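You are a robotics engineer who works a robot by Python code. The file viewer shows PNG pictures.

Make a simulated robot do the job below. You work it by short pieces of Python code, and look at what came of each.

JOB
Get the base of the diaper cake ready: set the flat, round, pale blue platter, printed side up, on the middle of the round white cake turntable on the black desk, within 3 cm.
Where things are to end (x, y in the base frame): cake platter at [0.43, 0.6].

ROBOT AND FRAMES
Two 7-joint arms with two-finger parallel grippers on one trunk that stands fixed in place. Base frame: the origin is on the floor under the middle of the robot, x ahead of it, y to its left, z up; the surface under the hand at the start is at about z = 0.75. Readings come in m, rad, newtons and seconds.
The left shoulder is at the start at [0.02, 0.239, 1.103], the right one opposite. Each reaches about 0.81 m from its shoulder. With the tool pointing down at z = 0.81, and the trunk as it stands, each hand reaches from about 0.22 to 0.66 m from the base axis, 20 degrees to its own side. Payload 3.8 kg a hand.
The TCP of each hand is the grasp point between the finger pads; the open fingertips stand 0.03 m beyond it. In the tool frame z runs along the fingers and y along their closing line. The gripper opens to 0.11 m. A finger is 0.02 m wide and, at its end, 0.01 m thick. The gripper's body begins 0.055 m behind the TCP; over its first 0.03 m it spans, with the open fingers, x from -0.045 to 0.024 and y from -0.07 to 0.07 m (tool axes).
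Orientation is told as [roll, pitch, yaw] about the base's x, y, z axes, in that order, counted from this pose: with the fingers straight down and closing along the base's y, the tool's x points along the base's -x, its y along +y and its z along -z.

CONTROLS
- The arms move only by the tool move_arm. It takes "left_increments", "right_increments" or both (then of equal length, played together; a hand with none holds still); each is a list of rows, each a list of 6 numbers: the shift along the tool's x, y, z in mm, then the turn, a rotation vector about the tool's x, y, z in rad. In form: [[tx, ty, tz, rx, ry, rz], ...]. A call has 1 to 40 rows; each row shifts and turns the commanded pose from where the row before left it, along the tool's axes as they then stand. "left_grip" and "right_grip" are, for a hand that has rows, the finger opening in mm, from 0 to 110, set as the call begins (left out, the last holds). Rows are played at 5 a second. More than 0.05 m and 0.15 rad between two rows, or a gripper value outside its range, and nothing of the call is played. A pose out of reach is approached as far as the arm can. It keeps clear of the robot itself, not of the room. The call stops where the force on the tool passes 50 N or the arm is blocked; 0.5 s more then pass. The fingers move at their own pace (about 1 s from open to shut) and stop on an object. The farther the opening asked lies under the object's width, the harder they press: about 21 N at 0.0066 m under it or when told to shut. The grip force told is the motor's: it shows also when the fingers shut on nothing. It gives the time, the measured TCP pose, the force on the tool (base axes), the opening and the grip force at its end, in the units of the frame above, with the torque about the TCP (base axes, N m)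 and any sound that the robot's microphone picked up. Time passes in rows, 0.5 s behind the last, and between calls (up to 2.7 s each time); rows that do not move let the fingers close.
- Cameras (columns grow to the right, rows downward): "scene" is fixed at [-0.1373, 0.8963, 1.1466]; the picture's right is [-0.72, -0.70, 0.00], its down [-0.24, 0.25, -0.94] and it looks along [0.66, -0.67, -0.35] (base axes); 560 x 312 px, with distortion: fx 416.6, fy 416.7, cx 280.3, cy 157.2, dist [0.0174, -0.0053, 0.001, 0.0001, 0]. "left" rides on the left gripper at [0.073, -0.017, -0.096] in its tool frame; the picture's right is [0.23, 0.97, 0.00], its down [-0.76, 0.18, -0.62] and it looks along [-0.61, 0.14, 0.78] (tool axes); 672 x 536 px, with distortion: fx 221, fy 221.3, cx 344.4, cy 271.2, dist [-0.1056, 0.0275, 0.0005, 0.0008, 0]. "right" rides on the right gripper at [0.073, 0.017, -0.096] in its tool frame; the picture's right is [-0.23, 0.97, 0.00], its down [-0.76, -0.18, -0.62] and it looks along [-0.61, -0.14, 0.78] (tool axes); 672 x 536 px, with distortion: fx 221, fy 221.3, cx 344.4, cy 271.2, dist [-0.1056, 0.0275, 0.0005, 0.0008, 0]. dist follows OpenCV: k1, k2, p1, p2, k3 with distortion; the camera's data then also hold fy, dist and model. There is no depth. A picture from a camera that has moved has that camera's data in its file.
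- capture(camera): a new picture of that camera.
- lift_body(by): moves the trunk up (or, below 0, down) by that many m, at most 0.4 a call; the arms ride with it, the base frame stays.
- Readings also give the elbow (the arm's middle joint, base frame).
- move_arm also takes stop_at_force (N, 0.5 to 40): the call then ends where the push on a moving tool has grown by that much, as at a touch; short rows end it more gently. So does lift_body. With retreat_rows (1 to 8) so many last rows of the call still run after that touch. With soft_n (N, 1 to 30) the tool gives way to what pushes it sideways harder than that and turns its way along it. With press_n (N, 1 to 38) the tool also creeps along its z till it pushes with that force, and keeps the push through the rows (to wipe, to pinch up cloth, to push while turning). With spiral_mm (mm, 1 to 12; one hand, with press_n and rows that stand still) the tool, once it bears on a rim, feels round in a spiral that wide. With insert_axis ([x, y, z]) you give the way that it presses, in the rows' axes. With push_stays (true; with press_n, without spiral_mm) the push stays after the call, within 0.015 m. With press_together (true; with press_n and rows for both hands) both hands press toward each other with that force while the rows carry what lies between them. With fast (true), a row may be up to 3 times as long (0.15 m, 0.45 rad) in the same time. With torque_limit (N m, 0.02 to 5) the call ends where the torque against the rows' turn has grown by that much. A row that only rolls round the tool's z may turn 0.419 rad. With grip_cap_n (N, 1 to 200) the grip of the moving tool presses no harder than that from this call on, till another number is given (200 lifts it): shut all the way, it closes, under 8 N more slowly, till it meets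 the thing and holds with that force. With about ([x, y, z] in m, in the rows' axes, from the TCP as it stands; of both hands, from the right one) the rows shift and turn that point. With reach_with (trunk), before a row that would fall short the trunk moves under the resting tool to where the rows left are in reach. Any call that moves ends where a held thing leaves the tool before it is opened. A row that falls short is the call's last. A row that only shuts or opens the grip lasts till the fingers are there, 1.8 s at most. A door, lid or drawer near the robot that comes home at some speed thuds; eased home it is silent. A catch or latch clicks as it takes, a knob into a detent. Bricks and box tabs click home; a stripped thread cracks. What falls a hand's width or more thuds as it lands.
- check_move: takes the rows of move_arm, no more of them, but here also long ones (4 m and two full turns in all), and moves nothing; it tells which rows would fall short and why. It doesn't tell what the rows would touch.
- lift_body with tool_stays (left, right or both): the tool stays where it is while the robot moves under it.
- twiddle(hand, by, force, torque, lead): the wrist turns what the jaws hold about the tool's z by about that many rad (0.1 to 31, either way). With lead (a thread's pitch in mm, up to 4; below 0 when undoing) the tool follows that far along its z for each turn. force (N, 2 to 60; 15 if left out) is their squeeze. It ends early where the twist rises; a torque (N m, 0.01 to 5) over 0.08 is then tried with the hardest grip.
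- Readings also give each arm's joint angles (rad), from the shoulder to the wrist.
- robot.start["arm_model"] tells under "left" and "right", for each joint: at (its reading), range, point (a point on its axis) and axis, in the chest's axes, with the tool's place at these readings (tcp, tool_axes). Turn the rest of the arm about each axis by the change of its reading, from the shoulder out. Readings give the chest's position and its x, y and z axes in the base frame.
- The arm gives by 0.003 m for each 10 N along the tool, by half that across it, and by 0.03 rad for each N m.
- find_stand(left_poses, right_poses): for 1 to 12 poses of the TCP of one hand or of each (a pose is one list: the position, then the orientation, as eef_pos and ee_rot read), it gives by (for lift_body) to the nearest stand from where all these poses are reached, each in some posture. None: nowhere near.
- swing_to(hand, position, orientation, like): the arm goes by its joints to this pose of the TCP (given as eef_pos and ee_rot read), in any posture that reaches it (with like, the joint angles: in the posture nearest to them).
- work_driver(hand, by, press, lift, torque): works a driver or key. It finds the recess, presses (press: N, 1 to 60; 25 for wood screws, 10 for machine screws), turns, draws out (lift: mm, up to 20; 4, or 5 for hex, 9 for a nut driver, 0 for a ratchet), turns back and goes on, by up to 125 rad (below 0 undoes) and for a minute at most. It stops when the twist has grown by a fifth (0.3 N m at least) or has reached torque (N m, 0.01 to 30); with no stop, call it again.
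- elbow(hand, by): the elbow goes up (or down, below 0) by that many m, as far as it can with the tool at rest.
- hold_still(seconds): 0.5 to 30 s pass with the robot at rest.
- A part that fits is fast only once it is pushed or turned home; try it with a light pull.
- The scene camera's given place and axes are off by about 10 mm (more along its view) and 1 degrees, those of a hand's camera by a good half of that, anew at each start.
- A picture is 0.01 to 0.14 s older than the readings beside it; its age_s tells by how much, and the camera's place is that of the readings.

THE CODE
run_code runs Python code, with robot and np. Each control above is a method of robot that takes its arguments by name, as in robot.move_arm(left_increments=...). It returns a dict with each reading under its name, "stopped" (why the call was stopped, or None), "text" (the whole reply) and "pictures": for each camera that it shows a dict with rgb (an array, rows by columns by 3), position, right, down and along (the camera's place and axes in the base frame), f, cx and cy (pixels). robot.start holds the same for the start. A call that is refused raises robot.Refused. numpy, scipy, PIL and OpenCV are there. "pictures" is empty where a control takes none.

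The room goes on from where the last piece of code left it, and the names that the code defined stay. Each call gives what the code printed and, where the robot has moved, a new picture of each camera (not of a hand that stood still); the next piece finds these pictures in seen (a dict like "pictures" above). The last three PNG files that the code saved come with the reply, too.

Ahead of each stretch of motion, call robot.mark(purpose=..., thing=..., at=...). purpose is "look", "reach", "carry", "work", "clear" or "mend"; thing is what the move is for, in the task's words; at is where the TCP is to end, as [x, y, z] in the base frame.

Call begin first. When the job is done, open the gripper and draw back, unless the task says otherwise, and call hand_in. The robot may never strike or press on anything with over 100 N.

Request:
begin()

```text
The code runs in /workdir/runs/start0.
t: 0.0
left_eef_pos: [0.3545, 0.428, 1.0255]
left_ee_rot: [0.003, 0.0, 0.002]
left_ft_force: [0.2, -0.2, 0.1]
left_moment: [-0.01, 0.01, -0.01]
left_finger_gap: 0.11
left_grasp_force: 0.1
left_joint angles: [-0.222, 1.948, 0.325, 1.934, 1.944, -1.518, 0.457]
left_elbow: [0.0765, 0.5343, 1.2221]
right_eef_pos: [0.4183, 0.0458, 1.0493]
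right_ee_rot: [0.001, 0.0, 0.0]
right_ft_force: [-0.1, 0.4, 0.1]
right_moment: [-0.01, 0.0, -0.02]
right_finger_gap: 0.1102
right_grasp_force: 0.1
right_joint angles: [1.567, 0.009, -1.126, 1.422, 1.496, -2.011, 1.395]
right_elbow: [0.3429, -0.2143, 1.1143]
trunk travel left (down, up): [-0.199, 0.371]
chest position: [-0.0, -0.0008, 1.102]
chest axes: [[1.0, 0.0, 0.0], [0.0, 1.0, 0.0], [0.0, 0.0, 1.0]]
at 0 s; pictures: scene, right, left
```

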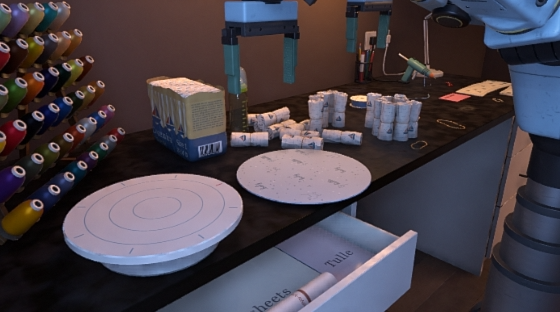

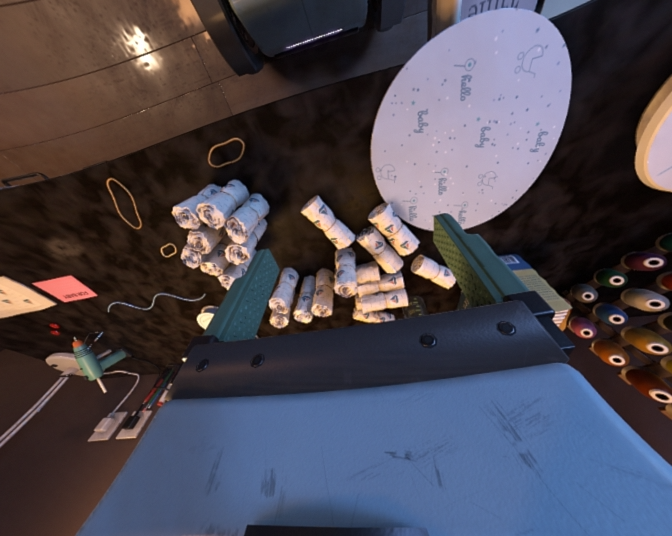

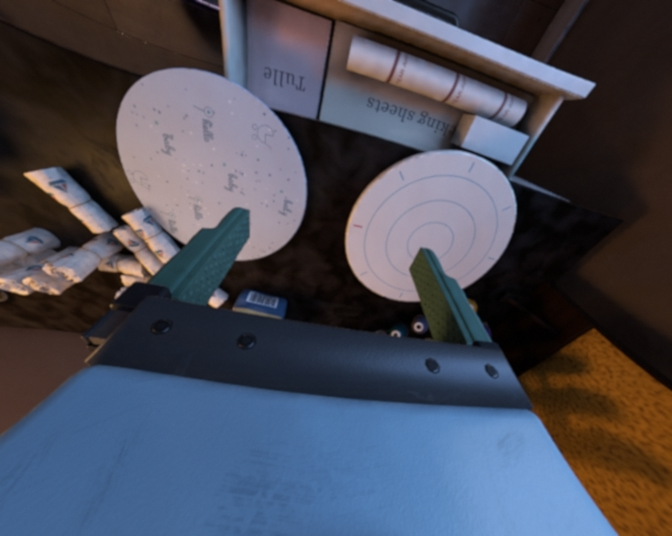

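```python
import cv2, numpy as np
from PIL import Image
S=robot.start
print(S.keys())
for k,p in S['pictures'].items():
    print(k,{a:(b if a!='rgb' else b.shape) for a,b in p.items()})
    im=Image.fromarray(p['rgb']); im=im.resize((im.width*2+ (im.width if k=='scene' else 0),im.height*2+(im.height if k=='scene' else 0)),Image.LANCZOS); im.save(f'{k}0.png')
print(S['arm_model'])
```

```text
dict_keys(['stopped', 'text', 't', 'left_eef_pos', 'left_ee_rot', 'left_ft_force', 'left_moment', 'left_finger_gap', 'left_grasp_force', 'left_joint angles', 'left_elbow', 'right_eef_pos', 'right_ee_rot', 'right_ft_force', 'right_moment', 'right_finger_gap', 'right_grasp_force', 'right_joint angles', 'right_elbow', 'trunk travel left (down, up)', 'chest position', 'chest axes', 'pictures', 'arm_model'])
scene {'position': array([-0.1373,  0.8963,  1.1466]), 'right': array([-0.7151, -0.699 ,  0.    ]), 'down': array([-0.2432,  0.2488, -0.9375]), 'along': array([ 0.6554, -0.6704, -0.3479]), 'f': 416.6, 'cx': 280.3, 'cy': 157.2, 'fy': 416.7, 'dist': array([ 0.0174, -0.0053,  0.001 ,  0.0001,  0.    ]), 'model': 'radial', 'age_s': 0.026, 'rgb': (312, 560, 3)}
right {'position': array([0.3476, 0.0635, 1.1457]), 'right': array([ 2.265e-01,  9.740e-01, -6.000e-04]), 'down': array([ 0.7614, -0.1767,  0.6238]), 'along': array([ 0.6075, -0.1416, -0.7816]), 'f': 221.0, 'cx': 344.4, 'cy': 271.2, 'fy': 221.3, 'dist': array([-0.1056,  0.0275,  0.0005,  0.0008,  0.    ]), 'model': 'radial', 'age_s': 0.035, 'rgb': (536, 672, 3)}
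left {'position': array([0.2827, 0.4138, 1.1217]), 'right': array([-0.2274,  0.9738,  0.0017]), 'down': array([0.7613, 0.1766, 0.6239]), 'along': array([ 0.6072,  0.1432, -0.7815]), 'f': 221.0, 'cx': 344.4, 'cy': 271.2, 'fy': 221.3, 'dist': array([-0.1056,  0.0275,  0.0005,  0.0008,  0.    ]), 'model': 'radial', 'age_s': 0.045, 'rgb': (536, 672, 3)}
{'left': {'at': [-0.22096, 1.94814, 0.32411, 1.93382, 1.9443, -1.51879, 0.45693], 'range': [[-1.15192, 2.96706], [-0.40143, 2.56563], [-2.56563, 2.56563], [0.03491, 2.51327], [-2.86234, 2.86234], [-2.00713, 2.00713], [-3.00197, 3.00197]], 'point': [[0.02, 0.1698, 0.0], [0.02, 0.2388, 0.0], [0.0278, 0.3287, 0.0348], [0.0753, 0.5351, 0.1183], [0.1733, 0.5176, 0.1241], [0.3548, 0.4286, 0.1136], [0.3548, 0.4287, 0.0586]], 'axis': [[0.0, -1.0, 0.0], [0.9757, 0.0, -0.2192], [-0.0808, -0.9297, -0.3595], [0.1175, 0.3492, -0.9296], [-0.8966, 0.4399, 0.0519], [-0.4405, -0.8978, -0.0004], [-0.0002, -0.0004, 1.0]], 'slides': [False, False, False, False, False, False, False], 'tcp': [0.3548, 0.4287, -0.0764], 'tool_axes': [[-1.0, -0.0009, -0.0002], [-0.0009, 1.0, 0.0004], [0.0002, 0.0004, -1.0]]}, 'right': {'at': [1.56713, 0.00908, -1.12574, 1.42192, 1.49645, -2.0101, 1.39487], 'range': [[-1.15192, 2.96706], [-0.40143, 2.56563], [-2.56563, 2.56563], [0.03491, 2.51327], [-2.86234, 2.86234], [-2.00713, 2.00713], [-3.00197, 3.00197]], 'point': [[0.02, -0.1698, 0.0], [0.02, -0.2388, 0.0], [0.1167, -0.2397, -0.0003], [0.3427, -0.215, 0.0116], [0.3869, -0.1344, 0.0501], [0.4189, 0.046, 0.1361], [0.4189, 0.046, 0.0811]], 'axis': [[0.0, -1.0, 0.0], [-0.0036, 0.0, -1.0], [1.0, -0.009, -0.0036], [-0.0006, -0.4305, 0.9026], [0.1579, 0.8912, 0.4252], [0.9847, -0.1744, -0.0002], [-0.0002, 0.0, -1.0]], 'slides': [False, False, False, False, False, False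, False], 'tcp': [0.4188, 0.046, -0.0539], 'tool_axes': [[-1.0, -0.0007, 0.0002], [-0.0007, 1.0, 0.0], [-0.0002, 0.0, -1.0]]}}
at 0 s; pictures: scene0.png, right0.png, left0.png
```

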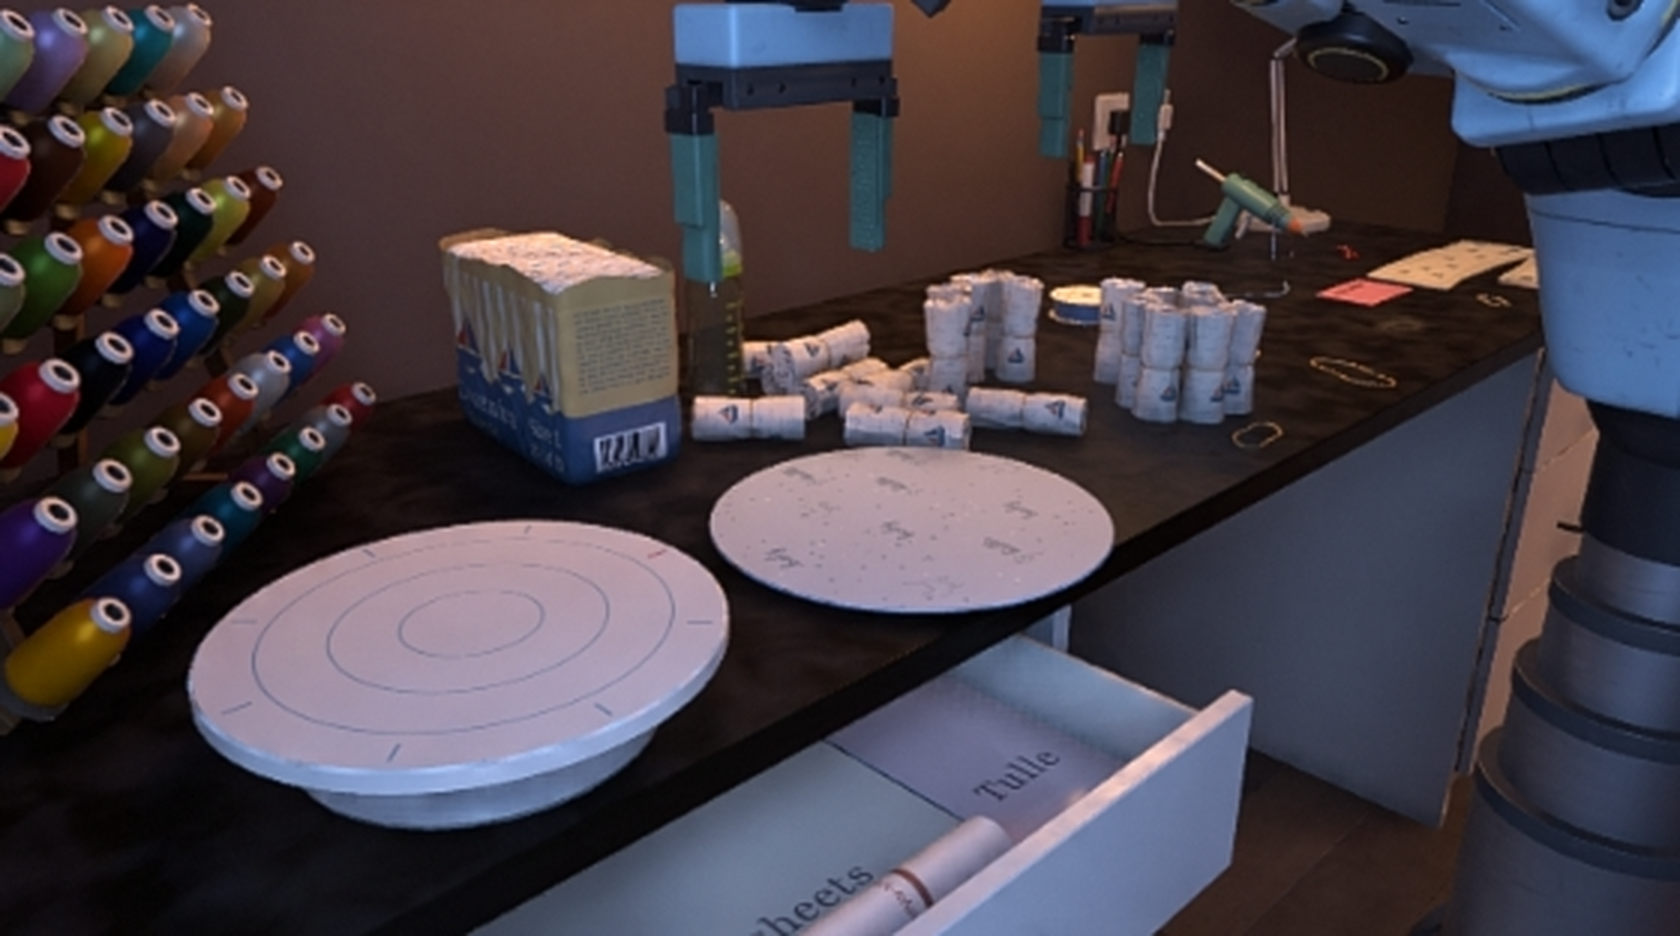

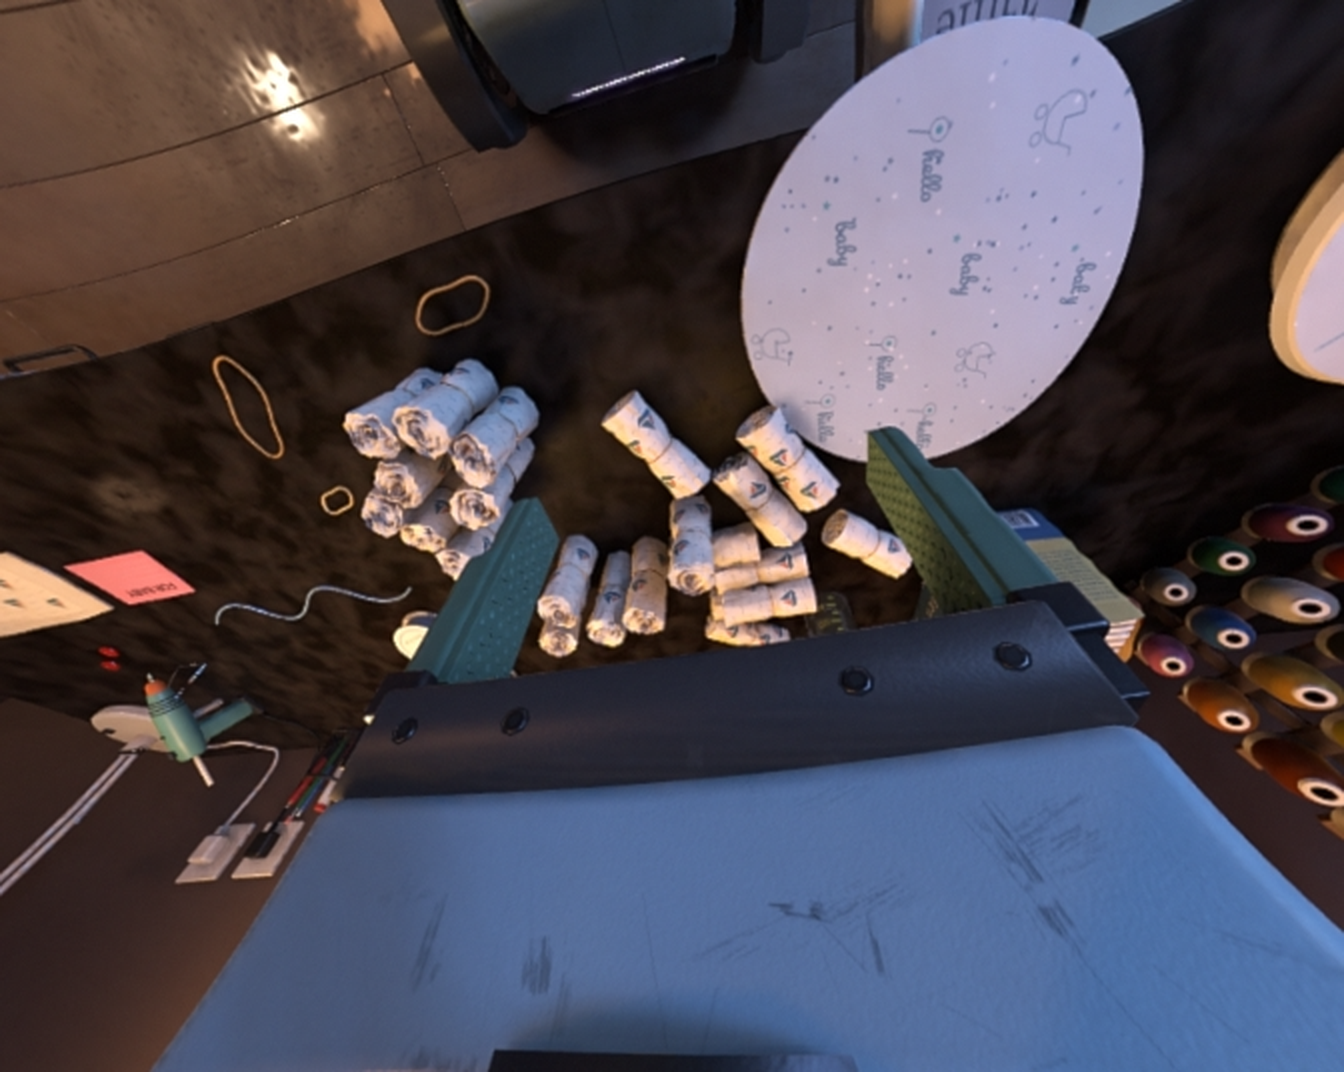

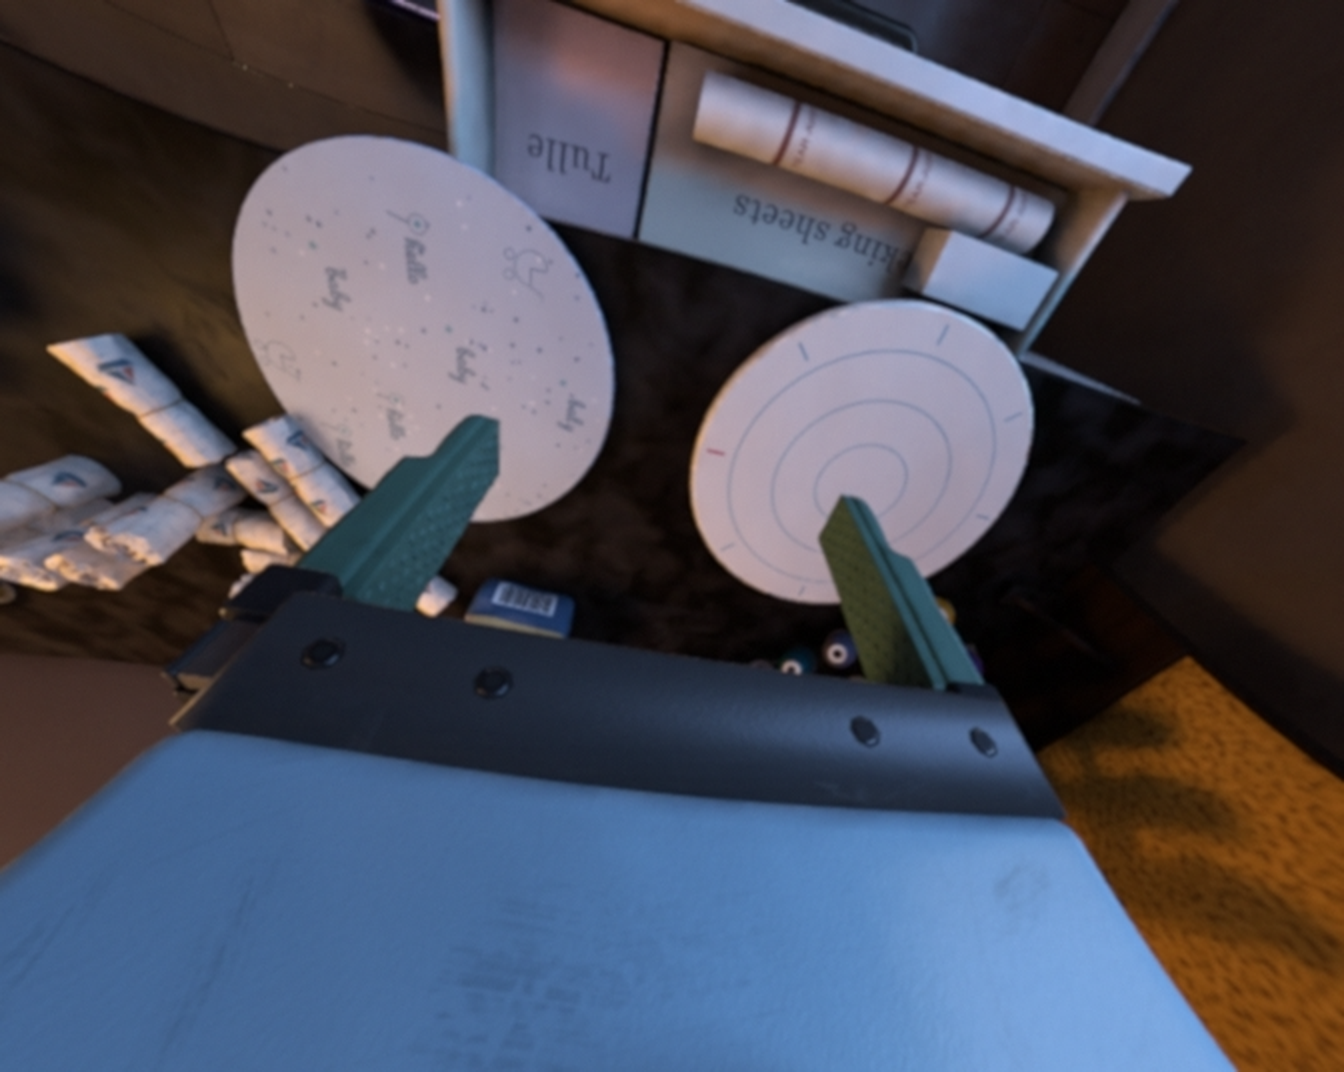

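```python
from scipy.optimize import least_squares
from scipy.spatial.transform import Rotation as Rot
from scipy import ndimage as ndi
P0=S['pictures']
def K(p): return np.array([[p['f'],0,p['cx']],[0,p['fy'],p['cy']],[0,0,1.]])
def Rc(p): return np.stack([p['right'],p['down'],p['along']],1)
def rays(p,uv):
    uv=np.asarray(uv,float).reshape(-1,1,2)
    n=cv2.undistortPointsIter(uv,K(p),np.array(p['dist']),None,None,(cv2.TERM_CRITERIA_COUNT|cv2.TERM_CRITERIA_EPS,100,1e-9)).reshape(-1,2)
    d=np.c_[n,np.ones(len(n))]@Rc(p).T
    return d/np.linalg.norm(d,axis=1)[:,None]
def onz(p,uv,z):
    d=rays(p,uv); t=(z-p['position'][2])/d[:,2]
    return p['position']+d*t[:,None]
def proj(p,X):
    X=np.asarray(X,float).reshape(-1,3)
    c=(X-p['position'])@Rc(p)
    uv,_=cv2.projectPoints(c,np.zeros(3),np.zeros(3),K(p),np.array(p['dist']))
    return uv.reshape(-1,2)
def tri(obs):
    A=np.zeros((3,3));b=np.zeros(3)
    for p,uv in obs:
        d=rays(p,[uv])[0];M=np.eye(3)-np.outer(d,d);A+=M;b+=M@p['position']
    X=np.linalg.solve(A,b)
    return X,[np.round(proj(p,X)[0]-uv,1) for p,uv in obs]
def crop(p,x0,y0,x1,y1,s,name,gamma=1.0):
    a=p['rgb'][y0:y1,x0:x1].astype(float)/255
    a=(a**gamma*255).astype(np.uint8)
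    Image.fromarray(a).resize(((x1-x0)*s,(y1-y0)*s),Image.BICUBIC).save(name)
sc,L,R=P0['scene'],P0['left'],P0['right']
def u2(a): return (np.array(a,float)+.5)/2-.5
def u3(a): return (np.array(a,float)+.5)/3-.5
print('baby mid',tri([(sc,u3((897,531))),(L,u2((462,366))),(R,u2((966,274)))]))
print('baby left',tri([(sc,u3((782,558))),(L,u2((572,414))),(R,u2((1079,284)))]))
print('baby right',tri([(sc,u3((1019,510))),(L,u2((335,289))),(R,u2((843,243)))]))
print('red tick',tri([(sc,u3((656,553))),(L,u2((715,452)))]))
for z in (0.75,):
    print('edge L',onz(L,u2([(0,45),(150,108),(270,148),(560,224),(640,241),(840,299),(1030,362),(1245,440)]),z))
    print('edge R',onz(R,u2([(0,378),(200,326),(465,231),(700,158),(800,131),(1100,38),(1200,0)]),z))
    print('edge sc',onz(sc,u3([(1120,545),(1500,345),(900,660),(700,765)]),z))
crop(sc,200,120,440,312,6,'a.png',0.5)
crop(L,90,0,400,280,4,'b.png',0.6)
crop(R,330,0,672,260,4,'c.png',0.6)
```

```text
baby mid (array([0.42476459, 0.26024332, 0.78058734]), [array([0.9, 2.3]), array([-2.7,  4.3]), array([ 2.6, -2.7])])
baby left (array([0.44875852, 0.35076132, 0.77986367]), [array([2. , 2.7]), array([-1.7,  5. ]), array([ 3.3, -2.5])])
baby right (array([0.38506261, 0.16802743, 0.78181642]), [array([-0. ,  2.2]), array([-3.9,  4.7]), array([ 1.8, -4.3])])
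red tick (array([0.42847523, 0.47089532, 0.83128194]), [array([3.6, 1.6]), array([2.1, 4.5])])
edge L [[0.30753142 0.01722028 0.75      ]
 [0.30732188 0.07107529 0.75      ]
 [0.30650483 0.13213272 0.75      ]
 [0.31036515 0.32647533 0.75      ]
 [0.30921165 0.38411723 0.75      ]
 [0.31136438 0.54026883 0.75      ]
 [0.31212767 0.72125607 0.75      ]
 [0.31940216 0.98854085 0.75      ]]
edge R [[ 0.3165482  -0.59225818  0.75      ]
 [ 0.31598826 -0.37689586  0.75      ]
 [ 0.31734532 -0.10702689  0.75      ]
 [ 0.31833858  0.07764407  0.75      ]
 [ 0.31835052  0.14827009  0.75      ]
 [ 0.31827601  0.33431039  0.75      ]
 [ 0.32106658  0.38082689  0.75      ]]
edge sc [[ 0.33850981  0.09598702  0.75      ]
 [ 0.34252162 -0.77295724  0.75      ]
 [ 0.33844357  0.35570553  0.75      ]
 [ 0.33831483  0.52328026  0.75      ]]
at 0 s; pictures: a.png, b.png, c.png
```

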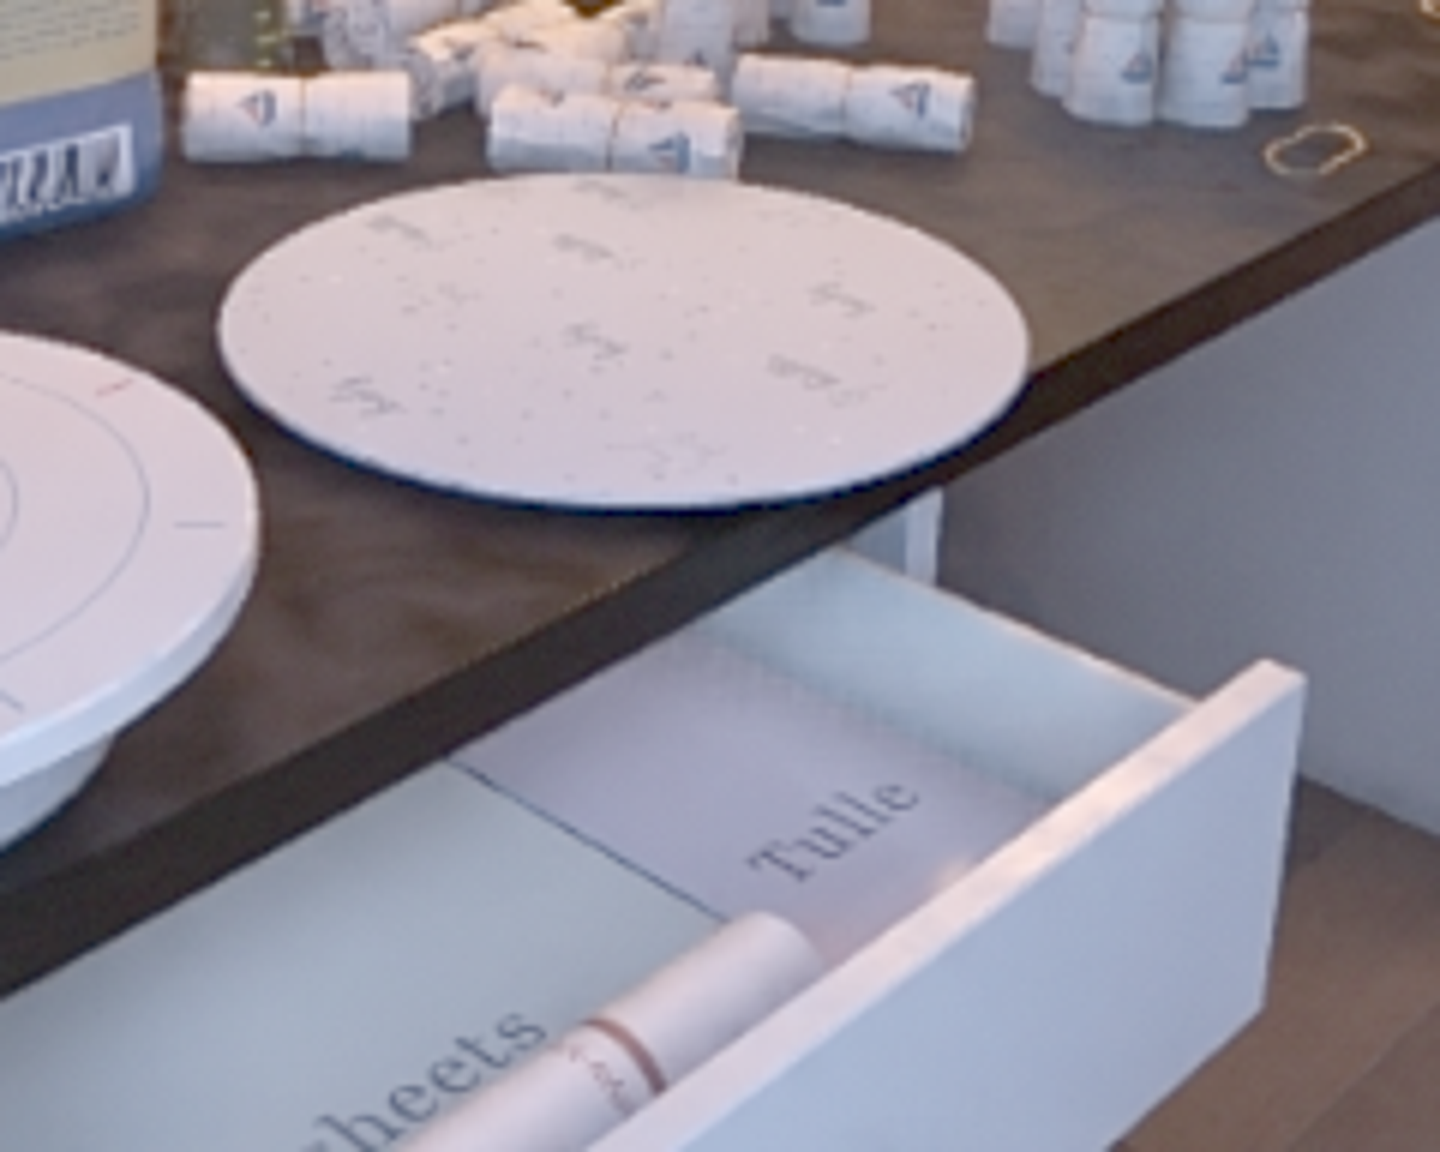

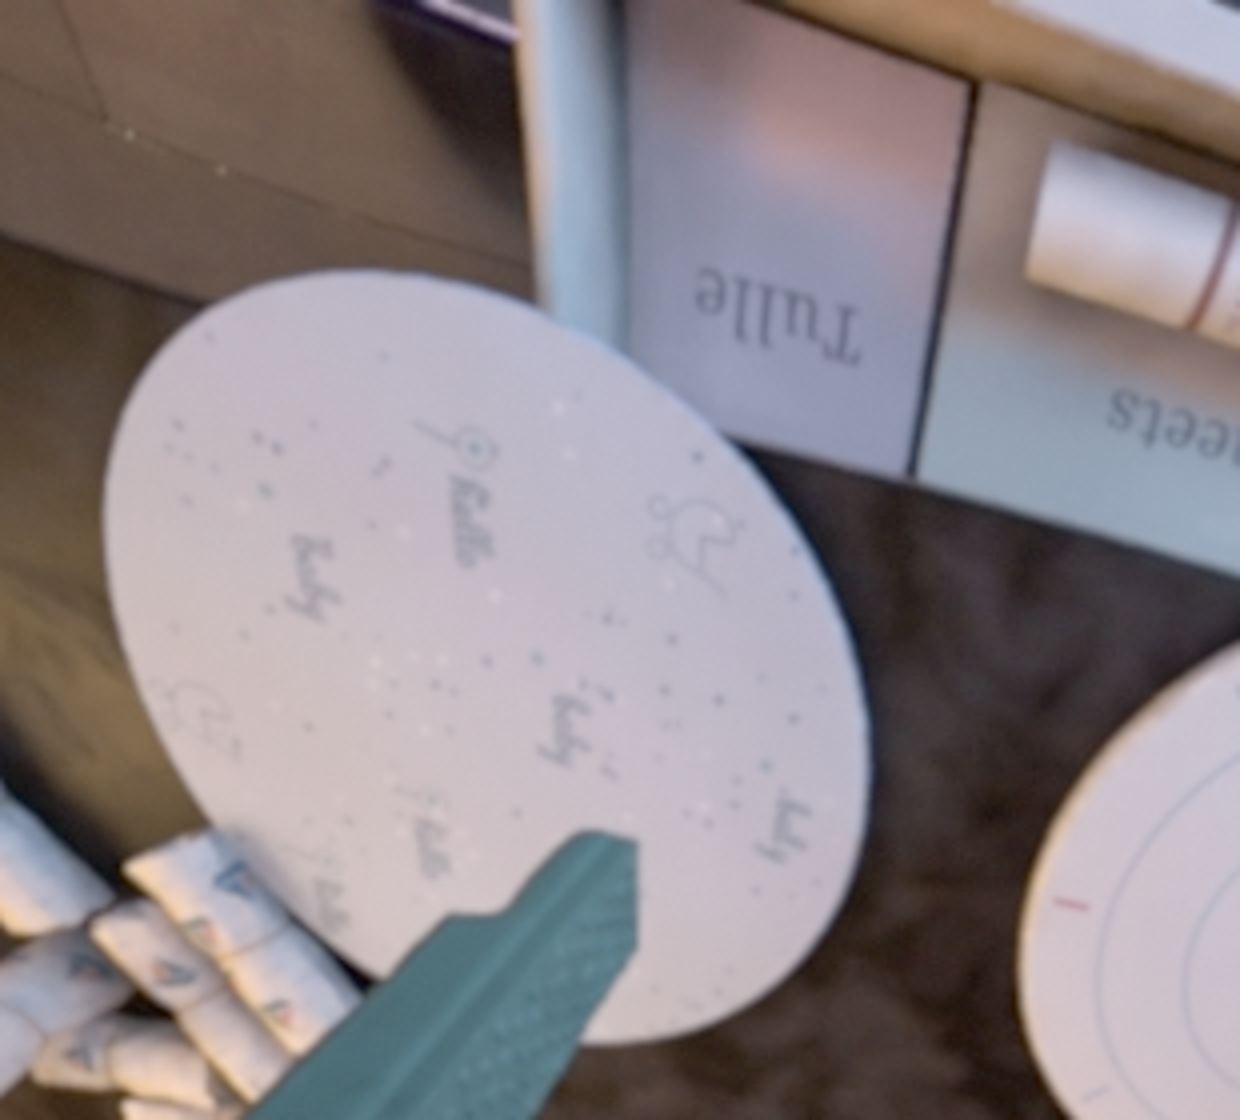

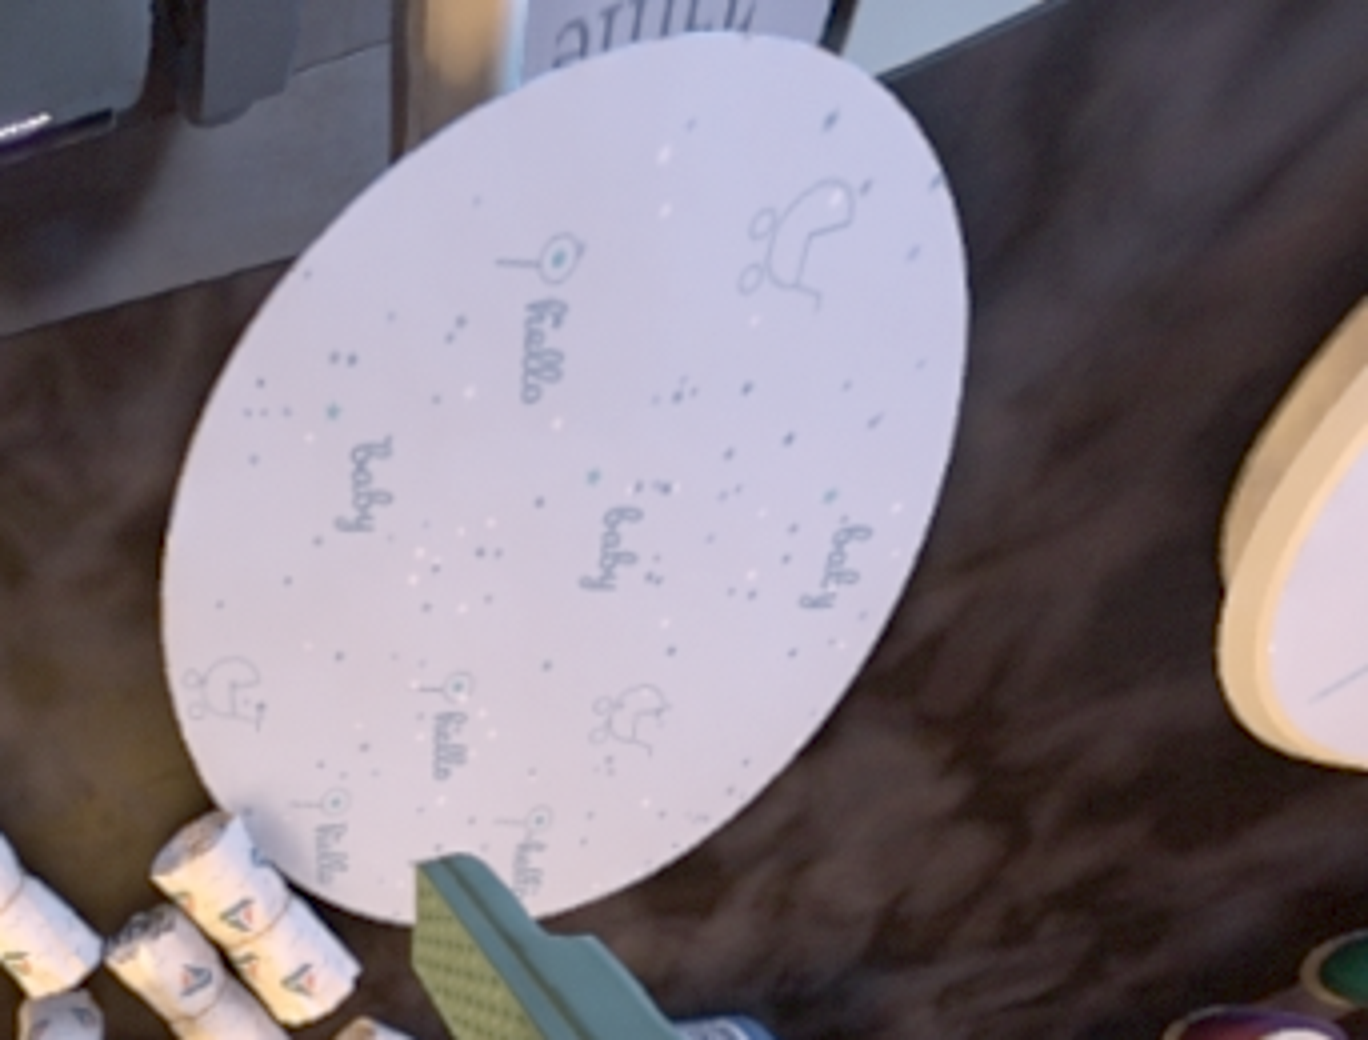

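```python
R0=np.diag([-1.,1,-1])
def Rtool(rpy): return Rot.from_euler('xyz',rpy).as_matrix()@R0
def rpy_of(Rt): return Rot.from_matrix(Rt@R0.T).as_euler('xyz')
def pose(r,h): return np.array(r[h+'_eef_pos']),Rtool(r[h+'_ee_rot'])
def overlay(p,X,x0,y0,x1,y1,s,gamma=0.6,col=(255,0,0)):
    a=p['rgb'][y0:y1,x0:x1].astype(float)/255
    a=(a**gamma*255).astype(np.uint8)
    a=np.array(Image.fromarray(a).resize(((x1-x0)*s,(y1-y0)*s),Image.BICUBIC))
    if len(X):
        for u,v in proj(p,X):
            if abs(u)<5000 and abs(v)<5000: cv2.circle(a,(int(round((u-x0+.5)*s-.5)),int(round((v-y0+.5)*s-.5))),2,col,-1)
    return a
tips=np.array([[x,y,0.03] for x in(-.01,.01) for y in(-.065,-.055,.055,.065)])
pl,Rl=pose(S,'left');pr,Rr=pose(S,'right')
TL=pl+tips@Rl.T;TR=pr+tips@Rr.T
Image.fromarray(overlay(L,TL,180,190,480,330,5)).save('a.png')
Image.fromarray(overlay(R,TR,220,190,520,330,5)).save('b.png')
Image.fromarray(overlay(sc,np.r_[TL,TR],210,0,410,110,8)).save('c.png')
```

```text
at 0 s; pictures: a.png, b.png, c.png
```

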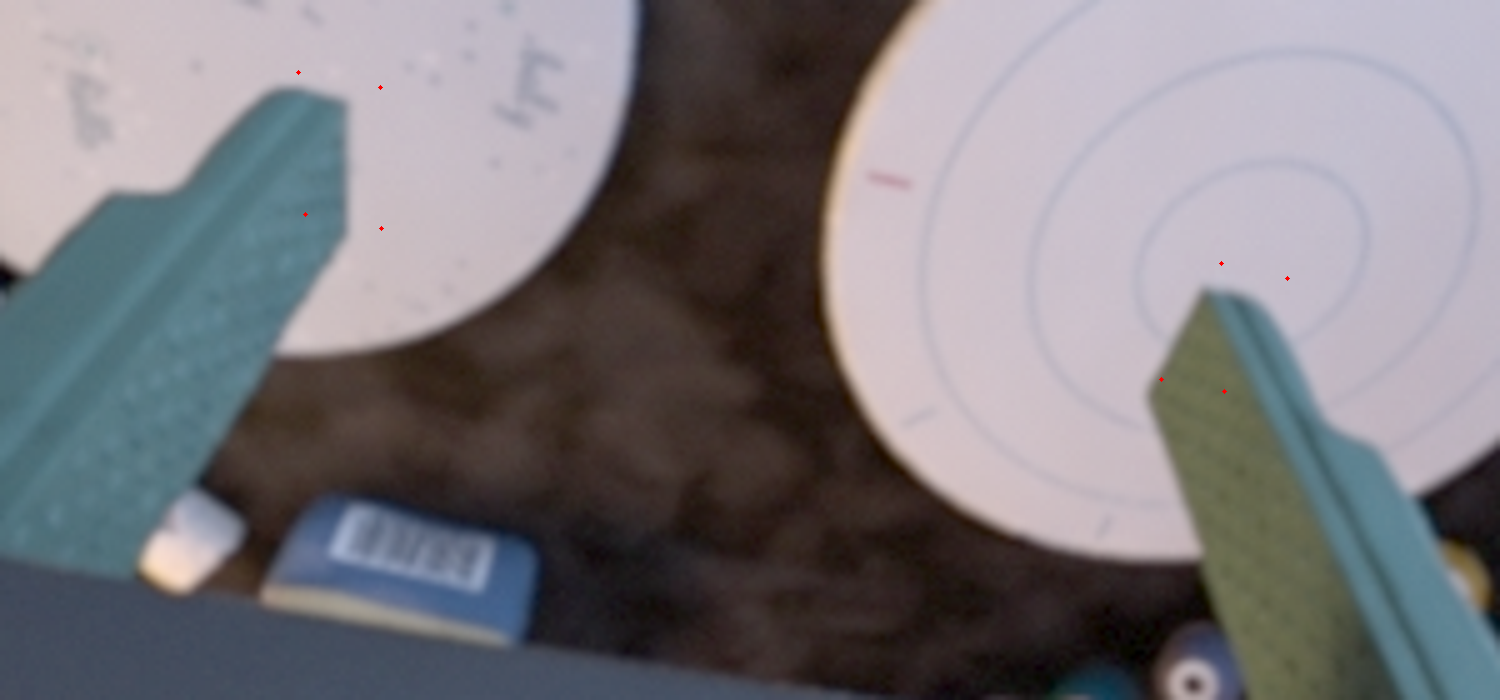

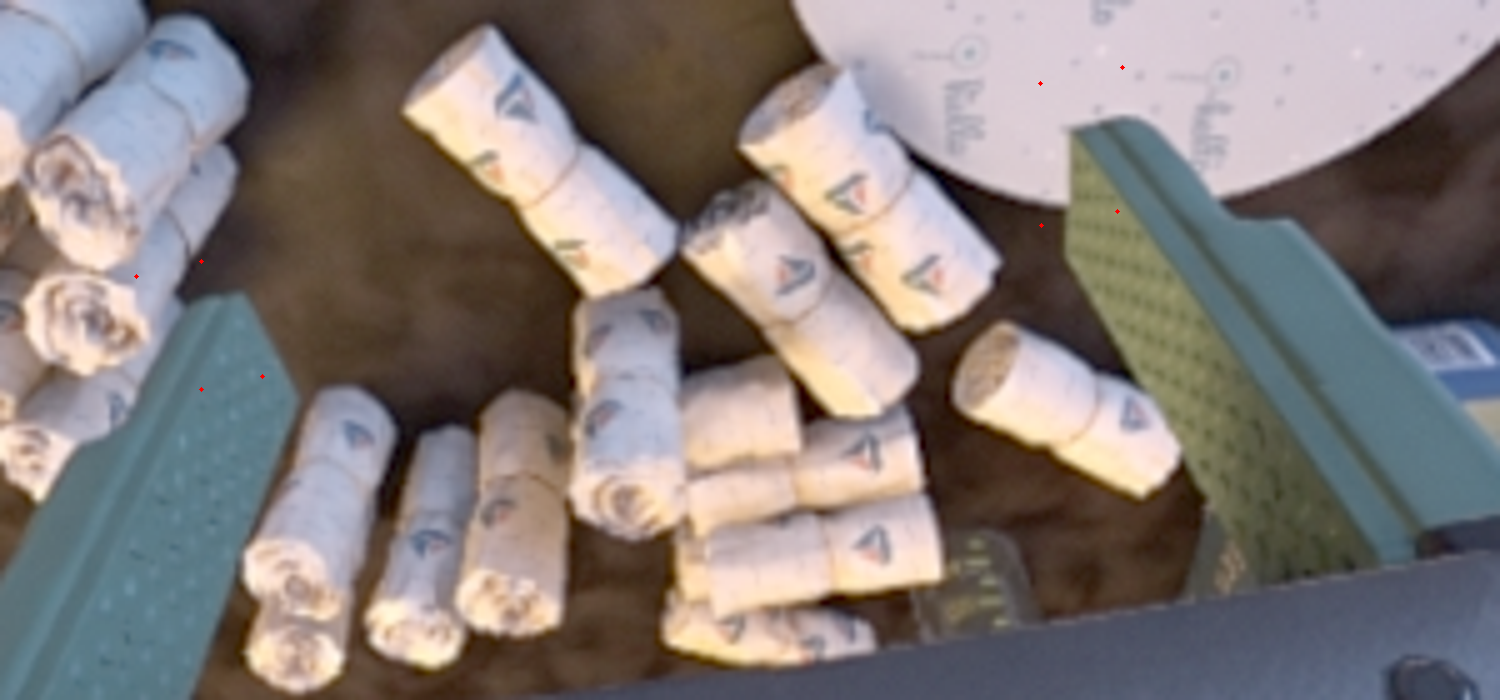

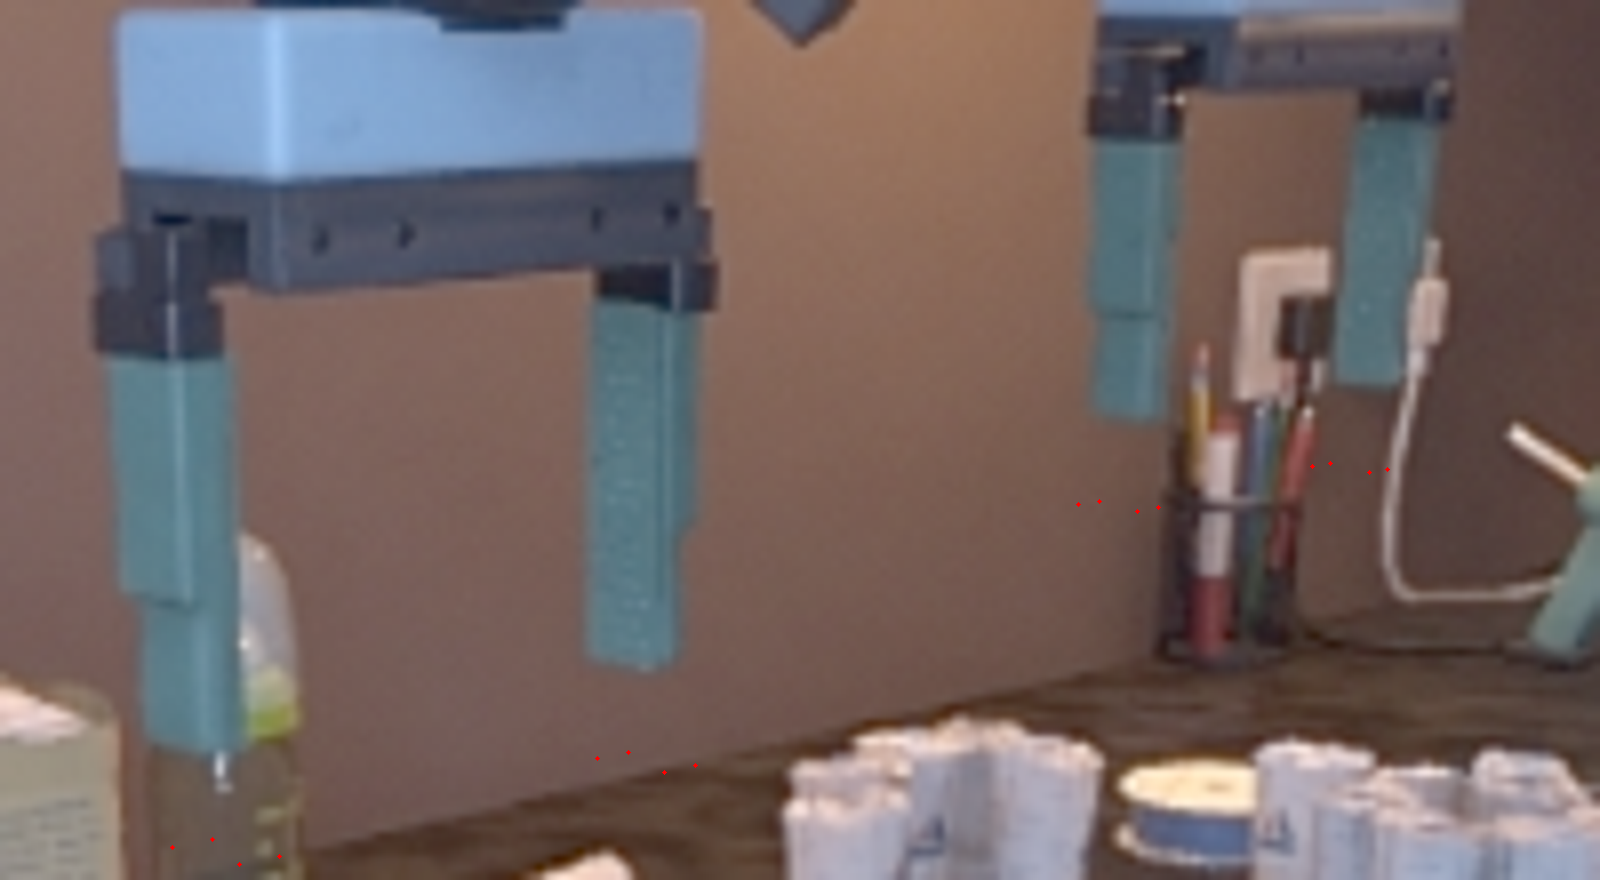

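```python
def uc(a,x0,y0,s): return (np.array(a,float)+.5)/s-.5+[x0,y0]
def adj(p,v):
    q=dict(p); Rm=Rc(p); q['position']=p['position']+Rm@v[:3]
    Rn=Rm@Rot.from_rotvec(v[3:]).as_matrix(); q['right'],q['down'],q['along']=Rn.T; return q
def outline(p,c,angs,rmin,rmax):
    g=ndi.gaussian_filter(p['rgb'].astype(float).mean(2),0.5); out=[]
    for a in np.radians(angs):
        r=np.arange(rmin,rmax,0.1); u=c[0]+r*np.cos(a); v=c[1]+r*np.sin(a)
        s=ndi.map_coordinates(g,[v,u],order=1)
        i=np.argmax(s<95)
        d=-np.gradient(ndi.gaussian_filter1d(s,5)); lo=max(i-25,0); j=lo+np.argmax(d[lo:i+25])
        out.append((u[j],v[j]))
    return np.array(out)
oL=outline(L,(210,165),list(range(-28,62,6))+list(range(150,272,6)),60,130)
oL=oL[~((oL[:,0]<253)&(oL[:,1]>200)&(oL[:,0]>170))]
oR=outline(R,(470,120),list(range(-48,84,6))+list(range(142,230,6)),60,160)
oS=outline(sc,(304,176),list(range(-180,-135,3))+list(range(-50,0,3)),15,90)
tL=outline(L,(430,225),list(range(-25,55,6))+list(range(105,240,6)),50,120)
tS=outline(sc,(153,214),list(range(-180,-12,5)),20,120)
fL=[(474,447),(265,490),(537,658),(766,766),(698,456),(559,405),(570,453),(495,595),(487,661),(516,812),(672,638),(719,700),(209,336),(383,356)]
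fR=[(558,258),(333,411),(593,477),(830,495),(831,120),(664,153),(665,209),(557,423),(539,501),(547,665),(747,388),(789,438),(307,273),(477,201)]
fL=uc(fL,90,0,4);fR=uc(fR,330,0,4)
gS=uc([(595,342),(363,397),(840,298),(834,440),(803,373),(583,247)],200,120,6)
gL=uc([(566,731),(785,828),(312,578),(470,522),(0,0),(430,845)],90,0,4); gR=uc([(613,549),(838,567),(365,485),(0,0),(0,0),(450,746)],330,0,4)
gL[3]=fL[5];gR[3]=fR[5]; gL[4]=uc((470,522),90,0,4); gR[4]=uc((543,352),330,0,4)
cor=np.array([[.01,-.055,.03],[-.01,-.055,.03],[.01,.055,.03],[-.01,.055,.03]])
cL=uc([(346,101),(346,240),(1207,289),(1147,397)],180,190,5)
cR=uc([(243,291),(299,398),(1069,129),(1066,258)],220,190,5)
ctr=np.array([[0,.06,.03],[0,-.06,.03]])
cS=uc([(194,748),(633,661),(1131,416),(1372,382)],210,0,8)
eL=u2([(0,45),(150,108),(270,148),(560,224),(640,241),(840,299)]);eR=u2([(200,326),(465,231),(700,158),(800,131),(1100,38),(1183,0)])
eS=uc([(1035,378),(1400,185),(630,580),(460,665)],200,120,6)
def res(x,verbose=False):
    s,l,r=adj(sc,x[:6]),adj(L,x[6:12]),adj(R,x[12:18])
    cx,cy,z,rad,tx,ty,tz,tr,ex,es=x[18:28]
    o={}
    o['prior']=np.r_[x[:3]/[.008,.008,.012],x[3:6]/.015,x[6:9]/.004,x[9:12]/.01,x[12:15]/.004,x[15:18]/.01]
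    o['cL']=(proj(l,pl+cor@Rl.T)-cL).ravel()/1.0
    o['cR']=(proj(r,pr+cor@Rr.T)-cR).ravel()/1.0
    o['cS']=(proj(s,np.r_[pl+ctr@Rl.T,pr+ctr@Rr.T])-cS).ravel()/0.8
    o['f']=(proj(r,onz(l,fL,z))-fR).ravel()/0.5
    o['g']=(proj(s,(onz(l,gL,z)+onz(r,gR,z))/2)-gS).ravel()/0.8
    for n,c,oo,sg in(('oL',l,oL,.0015),('oR',r,oR,.0015),('oS',s,oS,.003)):
        o[n]=(np.linalg.norm(onz(c,oo,z)[:,:2]-[cx,cy],axis=1)-rad)/sg
    for n,c,oo,sg in(('tL',l,tL,.002),('tS',s,tS,.003)):
        o[n]=(np.linalg.norm(onz(c,oo,tz)[:,:2]-[tx,ty],axis=1)-tr)/sg
    for n,c,oo in(('eL',l,eL),('eR',r,eR),('eS',s,eS)):
        X=onz(c,oo,z-.005); o[n]=(X[:,0]-ex-es*(X[:,1]-.25))/.003
    if verbose:
        for k,v in o.items(): print(k,np.round(np.sqrt(np.mean(v**2)),2),np.round(np.abs(v).max(),2))
    return np.concatenate(list(o.values()))
x0=np.r_[np.zeros(18),.42,.24,.76,.15,.43,.6,.82,.14,.315,0]
sol=least_squares(res,x0,loss='soft_l1',x_scale=0.01); X=sol.x; res(X,True)
np.set_printoptions(precision=4,suppress=True)
print(X[:6],X[6:12],X[12:18],X[18:],sep='\n')
print(np.sqrt(np.diag(np.linalg.inv(sol.jac.T@sol.jac)))[18:])
CAL={'scene':X[:6],'left':X[6:12],'right':X[12:18]}
s_,l_,r_=adj(sc,X[:6]),adj(L,X[6:12]),adj(R,X[12:18])
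```

```text
prior 0.89 1.83
cL 0.61 1.0
cR 0.57 1.03
cS 0.47 0.68
f 0.44 0.78
g 0.6 1.01
oL 0.51 1.06
oR 0.29 0.64
oS 0.36 0.85
tL 8.2 36.93
tS 0.27 0.63
eL 0.32 0.51
eR 0.58 0.72
eS 1.84 2.58
[ 0.0146  0.0041  0.0137 -0.0209 -0.0135 -0.0147]
[ 0.003  -0.0024  0.0027  0.0016  0.0015 -0.011 ]
[-0.0038 -0.0028 -0.0034  0.0079 -0.0049 -0.0042]
[ 0.4342  0.2337  0.763   0.1508  0.4275  0.5936  0.8098  0.1387  0.308
 -0.0005]
[0.0014 0.0007 0.0017 0.0005 0.0018 0.0018 0.0019 0.0011 0.0014 0.0049]
at 0 s; pictures: none, as the robot has not moved
```

```python
d=np.abs(np.linalg.norm(onz(l_,tL,X[24])[:,:2]-X[22:24],axis=1)-X[25]); tL=tL[d<.004]
eS_keep=eS.copy(); eS=eS[:0]
def res2(x):
    global eS
    eS=eS_keep; r=res(x); return r[:-len(eS)]
sol=least_squares(res2,X,loss='soft_l1',x_scale=0.01); X=sol.x; print(X[18:])
CAL={'scene':X[:6],'left':X[6:12],'right':X[12:18]}
s_,l_,r_=adj(sc,X[:6]),adj(L,X[6:12]),adj(R,X[12:18])
for z in (.745,.75,.755,.76): print(z,onz(s_,eS_keep,z)[:,0],onz(l_,eL,z)[:,0],onz(r_,eR,z)[:,0])
print('band',tri([(s_,u3((1257,434))),(r_,u2((453,305)))]))
print('band2',tri([(s_,u3((1353,372))),(r_,u2((249,406)))]))
print('tulle T',tri([(s_,uc((770,862),200,120,6)),(l_,uc((838,332),90,0,4))]))
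th=np.radians(np.arange(0,360,6))
def circ(c,r): return np.c_[c[0]+r*np.cos(th),c[1]+r*np.sin(th),np.full(len(th),c[2])]
C=np.r_[circ(X[18:21],X[21]),circ(X[22:25],X[25])]
Image.fromarray(overlay(s_,C,220,130,390,230,9,0.45)).save('a.png')
Image.fromarray(overlay(s_,C,40,150,440,312,4,0.5)).save('b.png')
Image.fromarray(overlay(l_,C,200,0,620,310,3,0.6)).save('c.png')
```

```text
[0.4351 0.2339 0.7622 0.1511 0.4292 0.5955 0.8078 0.1401 0.3097 0.    ]
0.745 [0.3131 0.3175 0.3151 0.3158] [0.3114 0.3106 0.3091 0.3108 0.3091 0.3095] [0.3075 0.3088 0.3098 0.3098 0.3097 0.3094]
0.75 [0.3072 0.3116 0.3093 0.3099] [0.311  0.3102 0.3087 0.3105 0.3087 0.3092] [0.3079 0.3093 0.3102 0.3102 0.3101 0.3098]
0.755 [0.3014 0.3056 0.3034 0.304 ] [0.3106 0.3098 0.3083 0.3101 0.3083 0.3088] [0.3084 0.3097 0.3106 0.3106 0.3106 0.3102]
0.76 [0.2955 0.2997 0.2975 0.2982] [0.3102 0.3094 0.308  0.3097 0.308  0.3084] [0.3088 0.3101 0.311  0.3111 0.311  0.3107]
band (array([ 0.3549, -0.1458,  0.7552]), [array([ 0., -0.]), array([0.1, 0. ])])
band2 (array([ 0.3788, -0.3931,  0.7579]), [array([ 0.2, -0.1]), array([0.5, 0.2])])
tulle T (array([0.2699, 0.3346, 0.6502]), [array([ 1.2, -0.1]), array([0.9, 1.5])])
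at 0 s; pictures: a.png, b.png, c.png
```

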